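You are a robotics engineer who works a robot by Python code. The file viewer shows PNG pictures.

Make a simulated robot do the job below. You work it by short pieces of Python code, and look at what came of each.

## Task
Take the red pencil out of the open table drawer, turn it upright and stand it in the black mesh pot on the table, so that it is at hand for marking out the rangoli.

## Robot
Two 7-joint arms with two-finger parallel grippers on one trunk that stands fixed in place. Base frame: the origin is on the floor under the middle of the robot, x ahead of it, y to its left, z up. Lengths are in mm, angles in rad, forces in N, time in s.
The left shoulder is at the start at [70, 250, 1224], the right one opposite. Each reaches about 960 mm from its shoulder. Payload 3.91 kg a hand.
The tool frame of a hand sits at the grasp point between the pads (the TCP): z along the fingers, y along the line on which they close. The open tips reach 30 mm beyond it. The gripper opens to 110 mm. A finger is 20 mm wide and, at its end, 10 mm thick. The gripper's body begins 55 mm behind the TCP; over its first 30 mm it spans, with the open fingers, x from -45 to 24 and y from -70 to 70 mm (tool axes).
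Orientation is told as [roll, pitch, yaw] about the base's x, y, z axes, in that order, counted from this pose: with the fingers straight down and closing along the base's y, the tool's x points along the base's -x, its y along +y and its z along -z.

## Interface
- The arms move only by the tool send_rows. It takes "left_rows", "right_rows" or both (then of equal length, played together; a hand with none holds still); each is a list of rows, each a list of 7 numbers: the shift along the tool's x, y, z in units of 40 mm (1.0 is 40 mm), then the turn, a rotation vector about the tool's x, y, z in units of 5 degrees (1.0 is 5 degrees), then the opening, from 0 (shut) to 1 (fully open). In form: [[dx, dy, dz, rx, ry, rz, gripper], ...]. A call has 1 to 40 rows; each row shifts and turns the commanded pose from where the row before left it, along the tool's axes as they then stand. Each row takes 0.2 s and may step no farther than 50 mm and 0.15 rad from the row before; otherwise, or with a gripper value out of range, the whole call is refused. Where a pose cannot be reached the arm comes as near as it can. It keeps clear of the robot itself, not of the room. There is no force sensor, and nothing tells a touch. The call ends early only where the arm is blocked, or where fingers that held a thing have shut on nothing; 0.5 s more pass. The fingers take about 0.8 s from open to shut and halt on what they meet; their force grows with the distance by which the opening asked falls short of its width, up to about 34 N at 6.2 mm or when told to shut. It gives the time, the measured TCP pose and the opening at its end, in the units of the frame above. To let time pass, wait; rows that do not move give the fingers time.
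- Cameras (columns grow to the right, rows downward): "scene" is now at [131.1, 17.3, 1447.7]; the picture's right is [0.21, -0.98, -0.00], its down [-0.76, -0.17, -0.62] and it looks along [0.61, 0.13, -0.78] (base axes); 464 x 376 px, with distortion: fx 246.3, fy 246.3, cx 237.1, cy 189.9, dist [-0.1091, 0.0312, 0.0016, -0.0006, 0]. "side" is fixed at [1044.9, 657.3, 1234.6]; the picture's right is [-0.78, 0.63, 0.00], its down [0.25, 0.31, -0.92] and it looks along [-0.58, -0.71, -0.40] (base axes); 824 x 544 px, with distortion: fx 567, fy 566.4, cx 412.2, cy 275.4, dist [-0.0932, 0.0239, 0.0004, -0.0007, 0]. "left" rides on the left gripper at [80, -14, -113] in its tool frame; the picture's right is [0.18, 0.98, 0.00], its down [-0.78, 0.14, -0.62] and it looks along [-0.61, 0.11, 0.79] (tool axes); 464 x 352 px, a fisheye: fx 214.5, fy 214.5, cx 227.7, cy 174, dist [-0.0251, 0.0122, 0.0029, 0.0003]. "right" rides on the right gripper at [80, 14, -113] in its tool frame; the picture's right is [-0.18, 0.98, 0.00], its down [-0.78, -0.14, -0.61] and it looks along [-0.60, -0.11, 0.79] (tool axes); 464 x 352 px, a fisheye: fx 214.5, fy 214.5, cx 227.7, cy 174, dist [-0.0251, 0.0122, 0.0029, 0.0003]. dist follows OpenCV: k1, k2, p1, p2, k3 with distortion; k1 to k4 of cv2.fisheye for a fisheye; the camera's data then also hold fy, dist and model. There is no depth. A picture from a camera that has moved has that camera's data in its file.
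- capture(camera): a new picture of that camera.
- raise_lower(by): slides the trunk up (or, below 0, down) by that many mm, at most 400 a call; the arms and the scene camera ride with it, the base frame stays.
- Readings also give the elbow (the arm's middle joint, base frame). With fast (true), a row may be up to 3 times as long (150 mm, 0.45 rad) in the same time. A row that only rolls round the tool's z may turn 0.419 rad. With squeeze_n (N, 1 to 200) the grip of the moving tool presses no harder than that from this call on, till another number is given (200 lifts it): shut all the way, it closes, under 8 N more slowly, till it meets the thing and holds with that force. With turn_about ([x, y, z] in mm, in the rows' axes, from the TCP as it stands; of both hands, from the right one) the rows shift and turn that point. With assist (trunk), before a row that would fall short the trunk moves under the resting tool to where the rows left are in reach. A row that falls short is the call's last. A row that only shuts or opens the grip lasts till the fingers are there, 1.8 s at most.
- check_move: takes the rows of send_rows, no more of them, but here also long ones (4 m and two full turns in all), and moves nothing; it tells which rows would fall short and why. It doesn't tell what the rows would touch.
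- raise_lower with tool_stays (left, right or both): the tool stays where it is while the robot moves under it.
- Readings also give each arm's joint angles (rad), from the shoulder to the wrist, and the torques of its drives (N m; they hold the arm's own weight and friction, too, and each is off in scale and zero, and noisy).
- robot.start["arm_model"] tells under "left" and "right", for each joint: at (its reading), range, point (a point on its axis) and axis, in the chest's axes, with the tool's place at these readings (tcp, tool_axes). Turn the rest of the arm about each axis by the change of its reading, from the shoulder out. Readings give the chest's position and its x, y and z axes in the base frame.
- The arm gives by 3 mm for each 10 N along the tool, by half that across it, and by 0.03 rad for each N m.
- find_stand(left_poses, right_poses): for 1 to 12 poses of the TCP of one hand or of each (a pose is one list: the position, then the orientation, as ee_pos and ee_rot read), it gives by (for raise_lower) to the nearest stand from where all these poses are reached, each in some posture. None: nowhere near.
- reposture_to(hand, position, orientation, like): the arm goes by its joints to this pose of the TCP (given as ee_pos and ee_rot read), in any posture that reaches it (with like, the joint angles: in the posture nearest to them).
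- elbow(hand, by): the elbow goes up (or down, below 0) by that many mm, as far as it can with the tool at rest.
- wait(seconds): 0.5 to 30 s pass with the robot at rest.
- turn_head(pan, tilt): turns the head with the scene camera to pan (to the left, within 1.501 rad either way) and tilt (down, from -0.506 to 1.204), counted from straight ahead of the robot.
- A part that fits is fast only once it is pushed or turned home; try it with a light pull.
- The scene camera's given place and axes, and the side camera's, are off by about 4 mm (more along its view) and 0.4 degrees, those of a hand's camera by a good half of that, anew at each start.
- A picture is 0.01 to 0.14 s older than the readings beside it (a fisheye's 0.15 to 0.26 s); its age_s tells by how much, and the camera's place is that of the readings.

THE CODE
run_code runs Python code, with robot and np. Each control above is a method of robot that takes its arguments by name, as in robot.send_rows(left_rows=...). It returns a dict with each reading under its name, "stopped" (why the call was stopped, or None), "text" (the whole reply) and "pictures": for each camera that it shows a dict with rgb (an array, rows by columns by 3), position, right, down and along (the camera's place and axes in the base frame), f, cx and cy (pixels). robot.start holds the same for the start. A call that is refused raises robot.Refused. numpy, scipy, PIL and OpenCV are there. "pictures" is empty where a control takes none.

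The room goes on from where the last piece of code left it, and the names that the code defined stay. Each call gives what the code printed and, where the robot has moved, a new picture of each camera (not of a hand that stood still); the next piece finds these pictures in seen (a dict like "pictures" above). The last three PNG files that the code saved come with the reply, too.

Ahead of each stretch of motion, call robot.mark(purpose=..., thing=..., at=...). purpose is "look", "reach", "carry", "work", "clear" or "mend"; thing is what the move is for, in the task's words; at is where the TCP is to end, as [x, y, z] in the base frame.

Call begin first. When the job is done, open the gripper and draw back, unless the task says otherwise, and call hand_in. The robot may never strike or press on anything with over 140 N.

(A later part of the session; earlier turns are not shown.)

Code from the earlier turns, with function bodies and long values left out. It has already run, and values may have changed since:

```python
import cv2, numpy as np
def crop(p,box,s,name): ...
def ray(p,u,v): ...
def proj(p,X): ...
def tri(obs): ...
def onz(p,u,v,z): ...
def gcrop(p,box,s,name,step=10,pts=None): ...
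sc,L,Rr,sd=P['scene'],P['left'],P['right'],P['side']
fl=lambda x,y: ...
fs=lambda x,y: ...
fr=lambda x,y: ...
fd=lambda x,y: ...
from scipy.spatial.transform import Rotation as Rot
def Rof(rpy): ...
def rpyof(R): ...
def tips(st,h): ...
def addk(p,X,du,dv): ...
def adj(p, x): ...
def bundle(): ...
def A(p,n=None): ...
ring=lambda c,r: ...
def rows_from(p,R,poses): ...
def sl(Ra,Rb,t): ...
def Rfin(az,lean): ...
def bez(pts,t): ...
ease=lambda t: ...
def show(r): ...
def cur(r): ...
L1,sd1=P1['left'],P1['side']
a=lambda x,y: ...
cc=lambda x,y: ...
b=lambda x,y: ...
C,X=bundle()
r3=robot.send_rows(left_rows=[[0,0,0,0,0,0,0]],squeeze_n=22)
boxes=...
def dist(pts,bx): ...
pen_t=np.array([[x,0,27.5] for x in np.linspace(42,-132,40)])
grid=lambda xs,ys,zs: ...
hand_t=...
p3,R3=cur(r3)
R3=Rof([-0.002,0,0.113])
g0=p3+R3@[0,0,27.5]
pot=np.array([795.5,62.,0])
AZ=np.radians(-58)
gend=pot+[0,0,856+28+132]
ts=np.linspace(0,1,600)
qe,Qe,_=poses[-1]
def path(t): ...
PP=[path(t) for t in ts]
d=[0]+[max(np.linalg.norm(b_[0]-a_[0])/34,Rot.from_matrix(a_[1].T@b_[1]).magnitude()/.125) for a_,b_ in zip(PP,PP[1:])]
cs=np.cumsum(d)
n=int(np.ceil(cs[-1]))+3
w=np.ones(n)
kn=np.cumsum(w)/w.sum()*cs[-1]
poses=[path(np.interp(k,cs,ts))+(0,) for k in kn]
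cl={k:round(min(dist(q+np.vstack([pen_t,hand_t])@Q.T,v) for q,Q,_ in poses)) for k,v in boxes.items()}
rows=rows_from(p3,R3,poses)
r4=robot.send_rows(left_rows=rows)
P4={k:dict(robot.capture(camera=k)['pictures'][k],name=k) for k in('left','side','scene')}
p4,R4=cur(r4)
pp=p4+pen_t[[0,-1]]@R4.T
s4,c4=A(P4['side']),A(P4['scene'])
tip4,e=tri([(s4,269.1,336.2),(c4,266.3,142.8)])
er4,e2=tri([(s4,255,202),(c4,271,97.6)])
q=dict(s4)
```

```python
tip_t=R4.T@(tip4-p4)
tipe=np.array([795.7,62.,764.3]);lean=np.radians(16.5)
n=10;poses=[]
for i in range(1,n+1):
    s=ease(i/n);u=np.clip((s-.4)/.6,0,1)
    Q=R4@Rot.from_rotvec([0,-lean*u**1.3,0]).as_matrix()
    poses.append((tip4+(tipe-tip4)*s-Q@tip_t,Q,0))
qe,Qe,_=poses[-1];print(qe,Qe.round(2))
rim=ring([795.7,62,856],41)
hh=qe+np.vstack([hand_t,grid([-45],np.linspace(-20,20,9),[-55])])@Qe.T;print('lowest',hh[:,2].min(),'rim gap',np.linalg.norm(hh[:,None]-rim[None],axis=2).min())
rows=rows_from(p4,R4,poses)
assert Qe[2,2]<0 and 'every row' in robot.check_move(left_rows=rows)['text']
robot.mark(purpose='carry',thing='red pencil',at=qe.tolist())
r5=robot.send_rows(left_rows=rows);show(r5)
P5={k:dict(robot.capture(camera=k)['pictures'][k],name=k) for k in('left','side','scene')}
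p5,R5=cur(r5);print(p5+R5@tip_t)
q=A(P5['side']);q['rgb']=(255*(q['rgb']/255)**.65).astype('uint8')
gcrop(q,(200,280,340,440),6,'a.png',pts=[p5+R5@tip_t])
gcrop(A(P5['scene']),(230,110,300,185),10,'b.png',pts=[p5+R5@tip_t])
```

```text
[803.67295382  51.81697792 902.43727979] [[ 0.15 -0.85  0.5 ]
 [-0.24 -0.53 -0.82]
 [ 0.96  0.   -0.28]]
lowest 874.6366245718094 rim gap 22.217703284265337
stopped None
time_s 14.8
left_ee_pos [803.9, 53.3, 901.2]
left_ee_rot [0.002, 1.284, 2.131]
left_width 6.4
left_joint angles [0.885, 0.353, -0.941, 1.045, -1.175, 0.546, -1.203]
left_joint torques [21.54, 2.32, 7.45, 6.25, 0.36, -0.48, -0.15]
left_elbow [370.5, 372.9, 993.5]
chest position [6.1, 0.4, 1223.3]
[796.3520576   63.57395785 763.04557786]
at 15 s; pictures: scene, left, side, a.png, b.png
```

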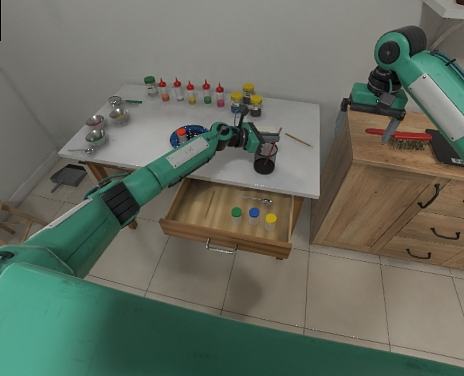

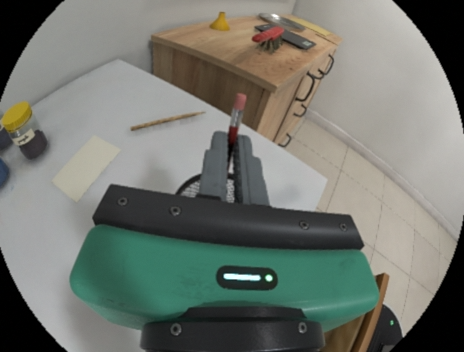

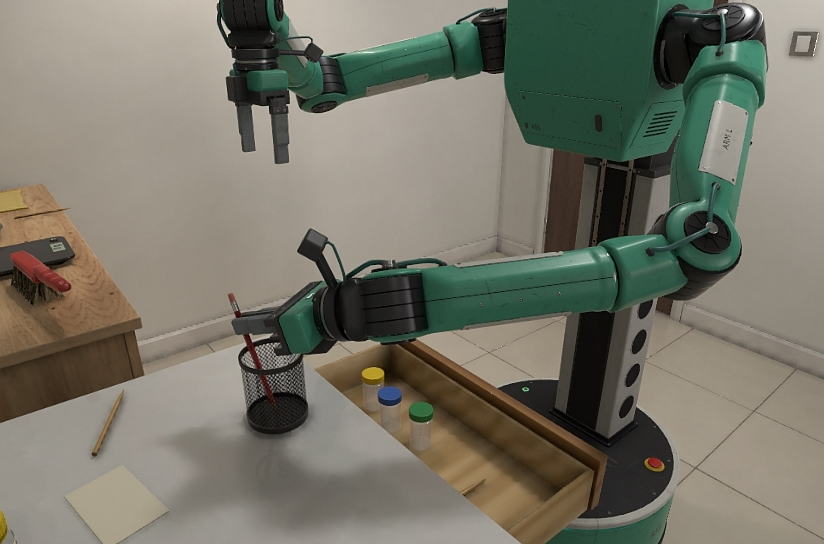

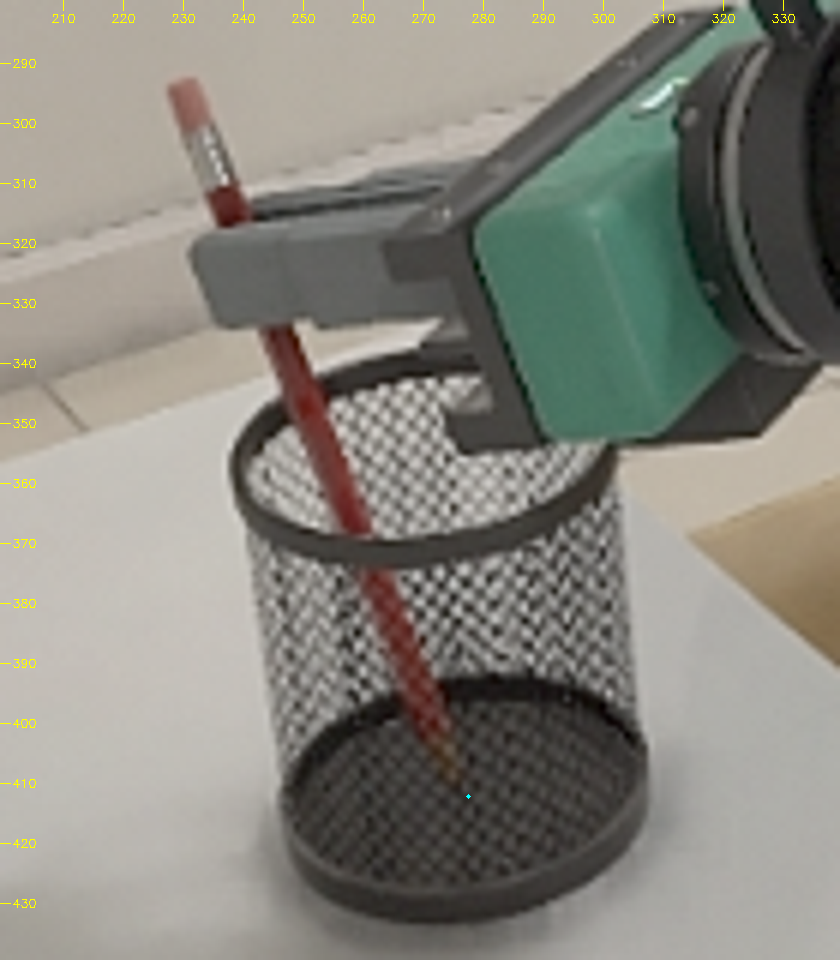

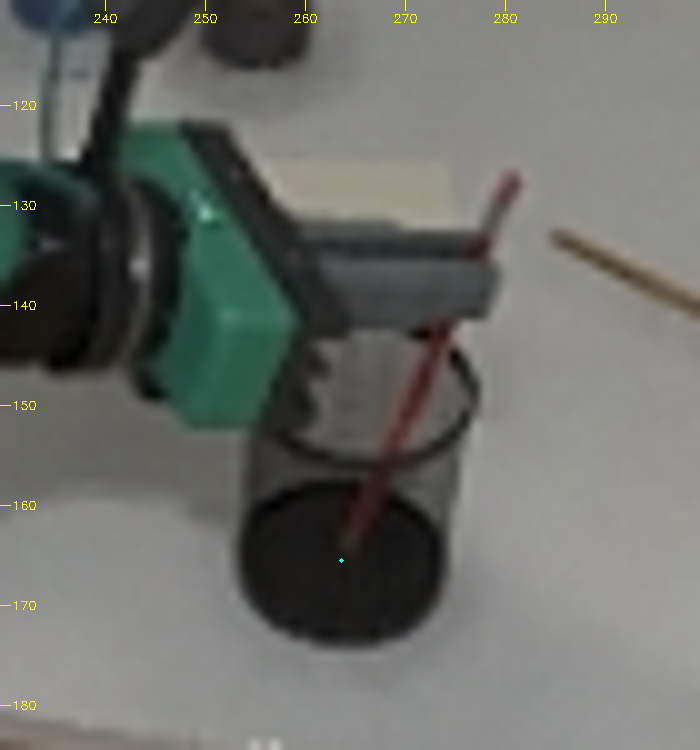

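```python
end=p5-R5[:,2]*130+[0,0,50]
poses=[(p5,R5,.35)]
for i in range(1,8):
    s=ease(i/7);poses.append((p5-R5[:,2]*130*s+np.array([0,0,50])*s*s,R5,min(1,.35+.13*i)))
rows=rows_from(p5,R5,poses);rows[0]=[0,0,0,0,0,0,.35]
assert 'every row' in robot.check_move(left_rows=rows)['text']
robot.mark(purpose='clear',thing='red pencil',at=end.tolist())
r6=robot.send_rows(left_rows=rows);show(r6)
P6={k:dict(robot.capture(camera=k)['pictures'][k],name=k) for k in('side','scene')}
q=A(P6['side']);q['rgb']=(255*(q['rgb']/255)**.65).astype('uint8')
gcrop(q,(190,280,340,440),6,'a.png',pts=ring([795.7,62,760],41))
gcrop(A(P6['scene']),(150,110,330,270),6,'b.png',pts=[X[k] for k in('stickpt','stickend','green','blue','yellow','panelL','pottop')],step=20)
```

```text
stopped None
time_s 17.1
left_ee_pos [737.2, 156.1, 989.1]
left_ee_rot [0.013, 1.283, 2.144]
left_width 109.7
left_joint angles [0.885, 0.723, -0.963, 1.482, -1.208, 0.534, -0.918]
left_joint torques [18.46, 7.8, 10.52, 4.3, 0.41, -0.51, -0.15]
left_elbow [319.6, 503.5, 1037.2]
chest position [5.8, 1.0, 1223.3]
at 17 s; pictures: scene, left, side, a.png, b.png
```

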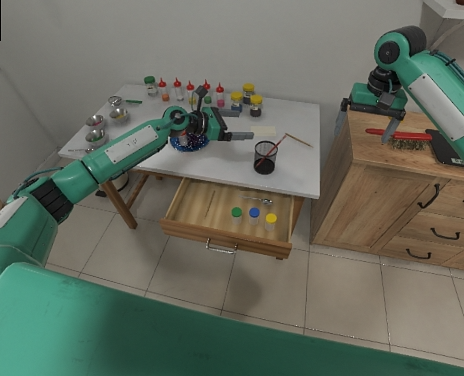

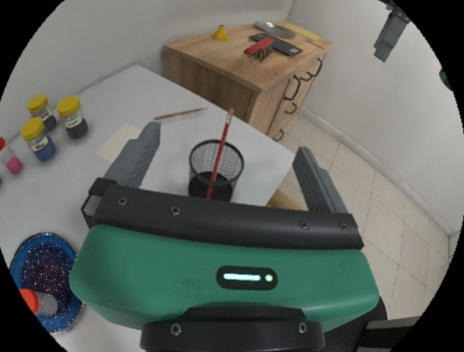

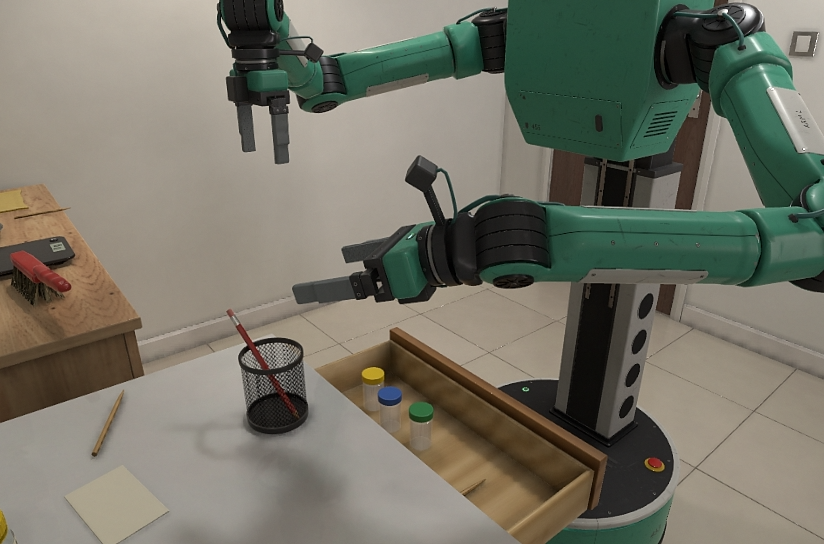

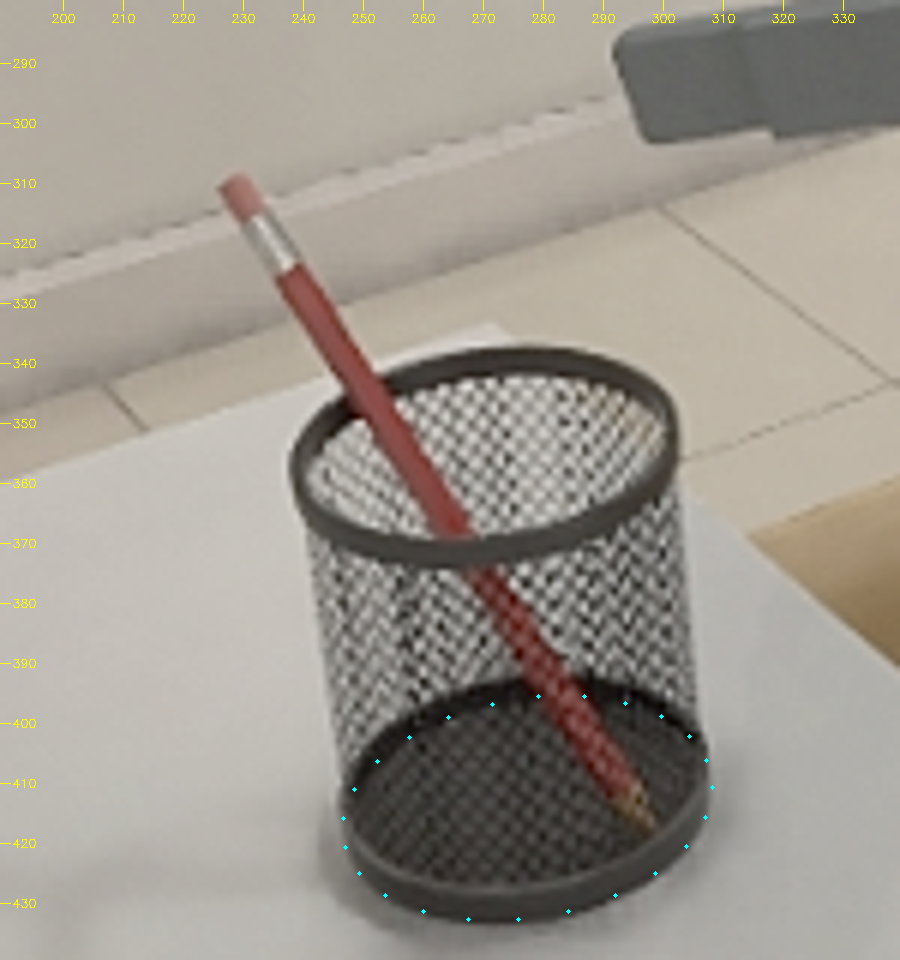

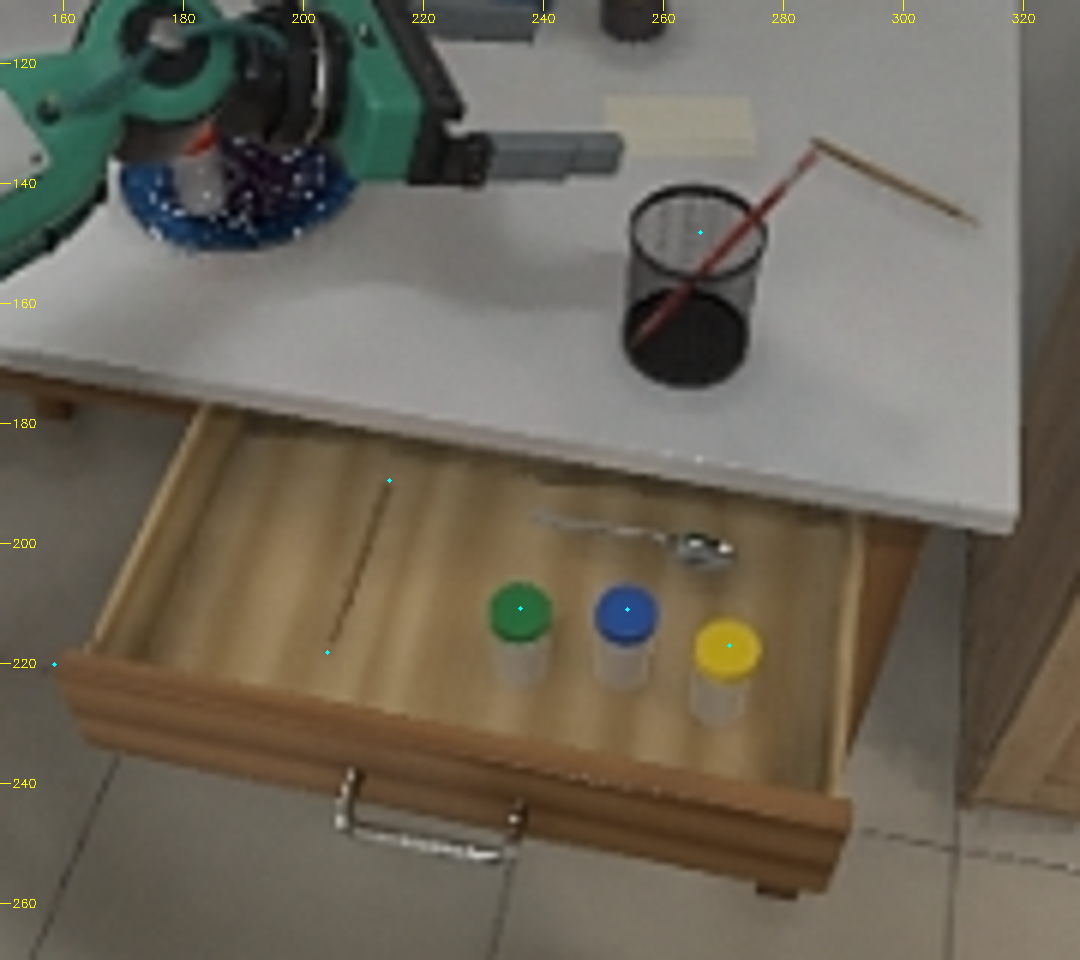

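```python
s7=robot.capture(camera='side')['pictures']['side']
def redc(p):
    im=p['rgb'][300:425,215:305].astype(float);m=(im[...,0]>1.8*im[...,1])&(im[...,0]>60);v,u=np.nonzero(m);return np.polyfit(v,u,1).round(3)
print(redc(P6['side']),redc(s7))
e,_=tri([(A(P6['side']),228.5,309.5),(A(P6['scene']),285.3,134.7)]);t=onz(A(P6['side']),299,418.5,762)
v=e-t;print(e,t,np.linalg.norm(v),np.degrees(np.arccos(v[2]/np.linalg.norm(v))))
```

```text
[0.647 6.761] [0.648 6.662]
[821.9   3.5 902.8] [779.4  92.  762. ] 171.6483032249372 34.88697485554219
at 17 s; pictures: none, as the robot has not moved
```

Request:
hand_in()

```text
Handed in.
```

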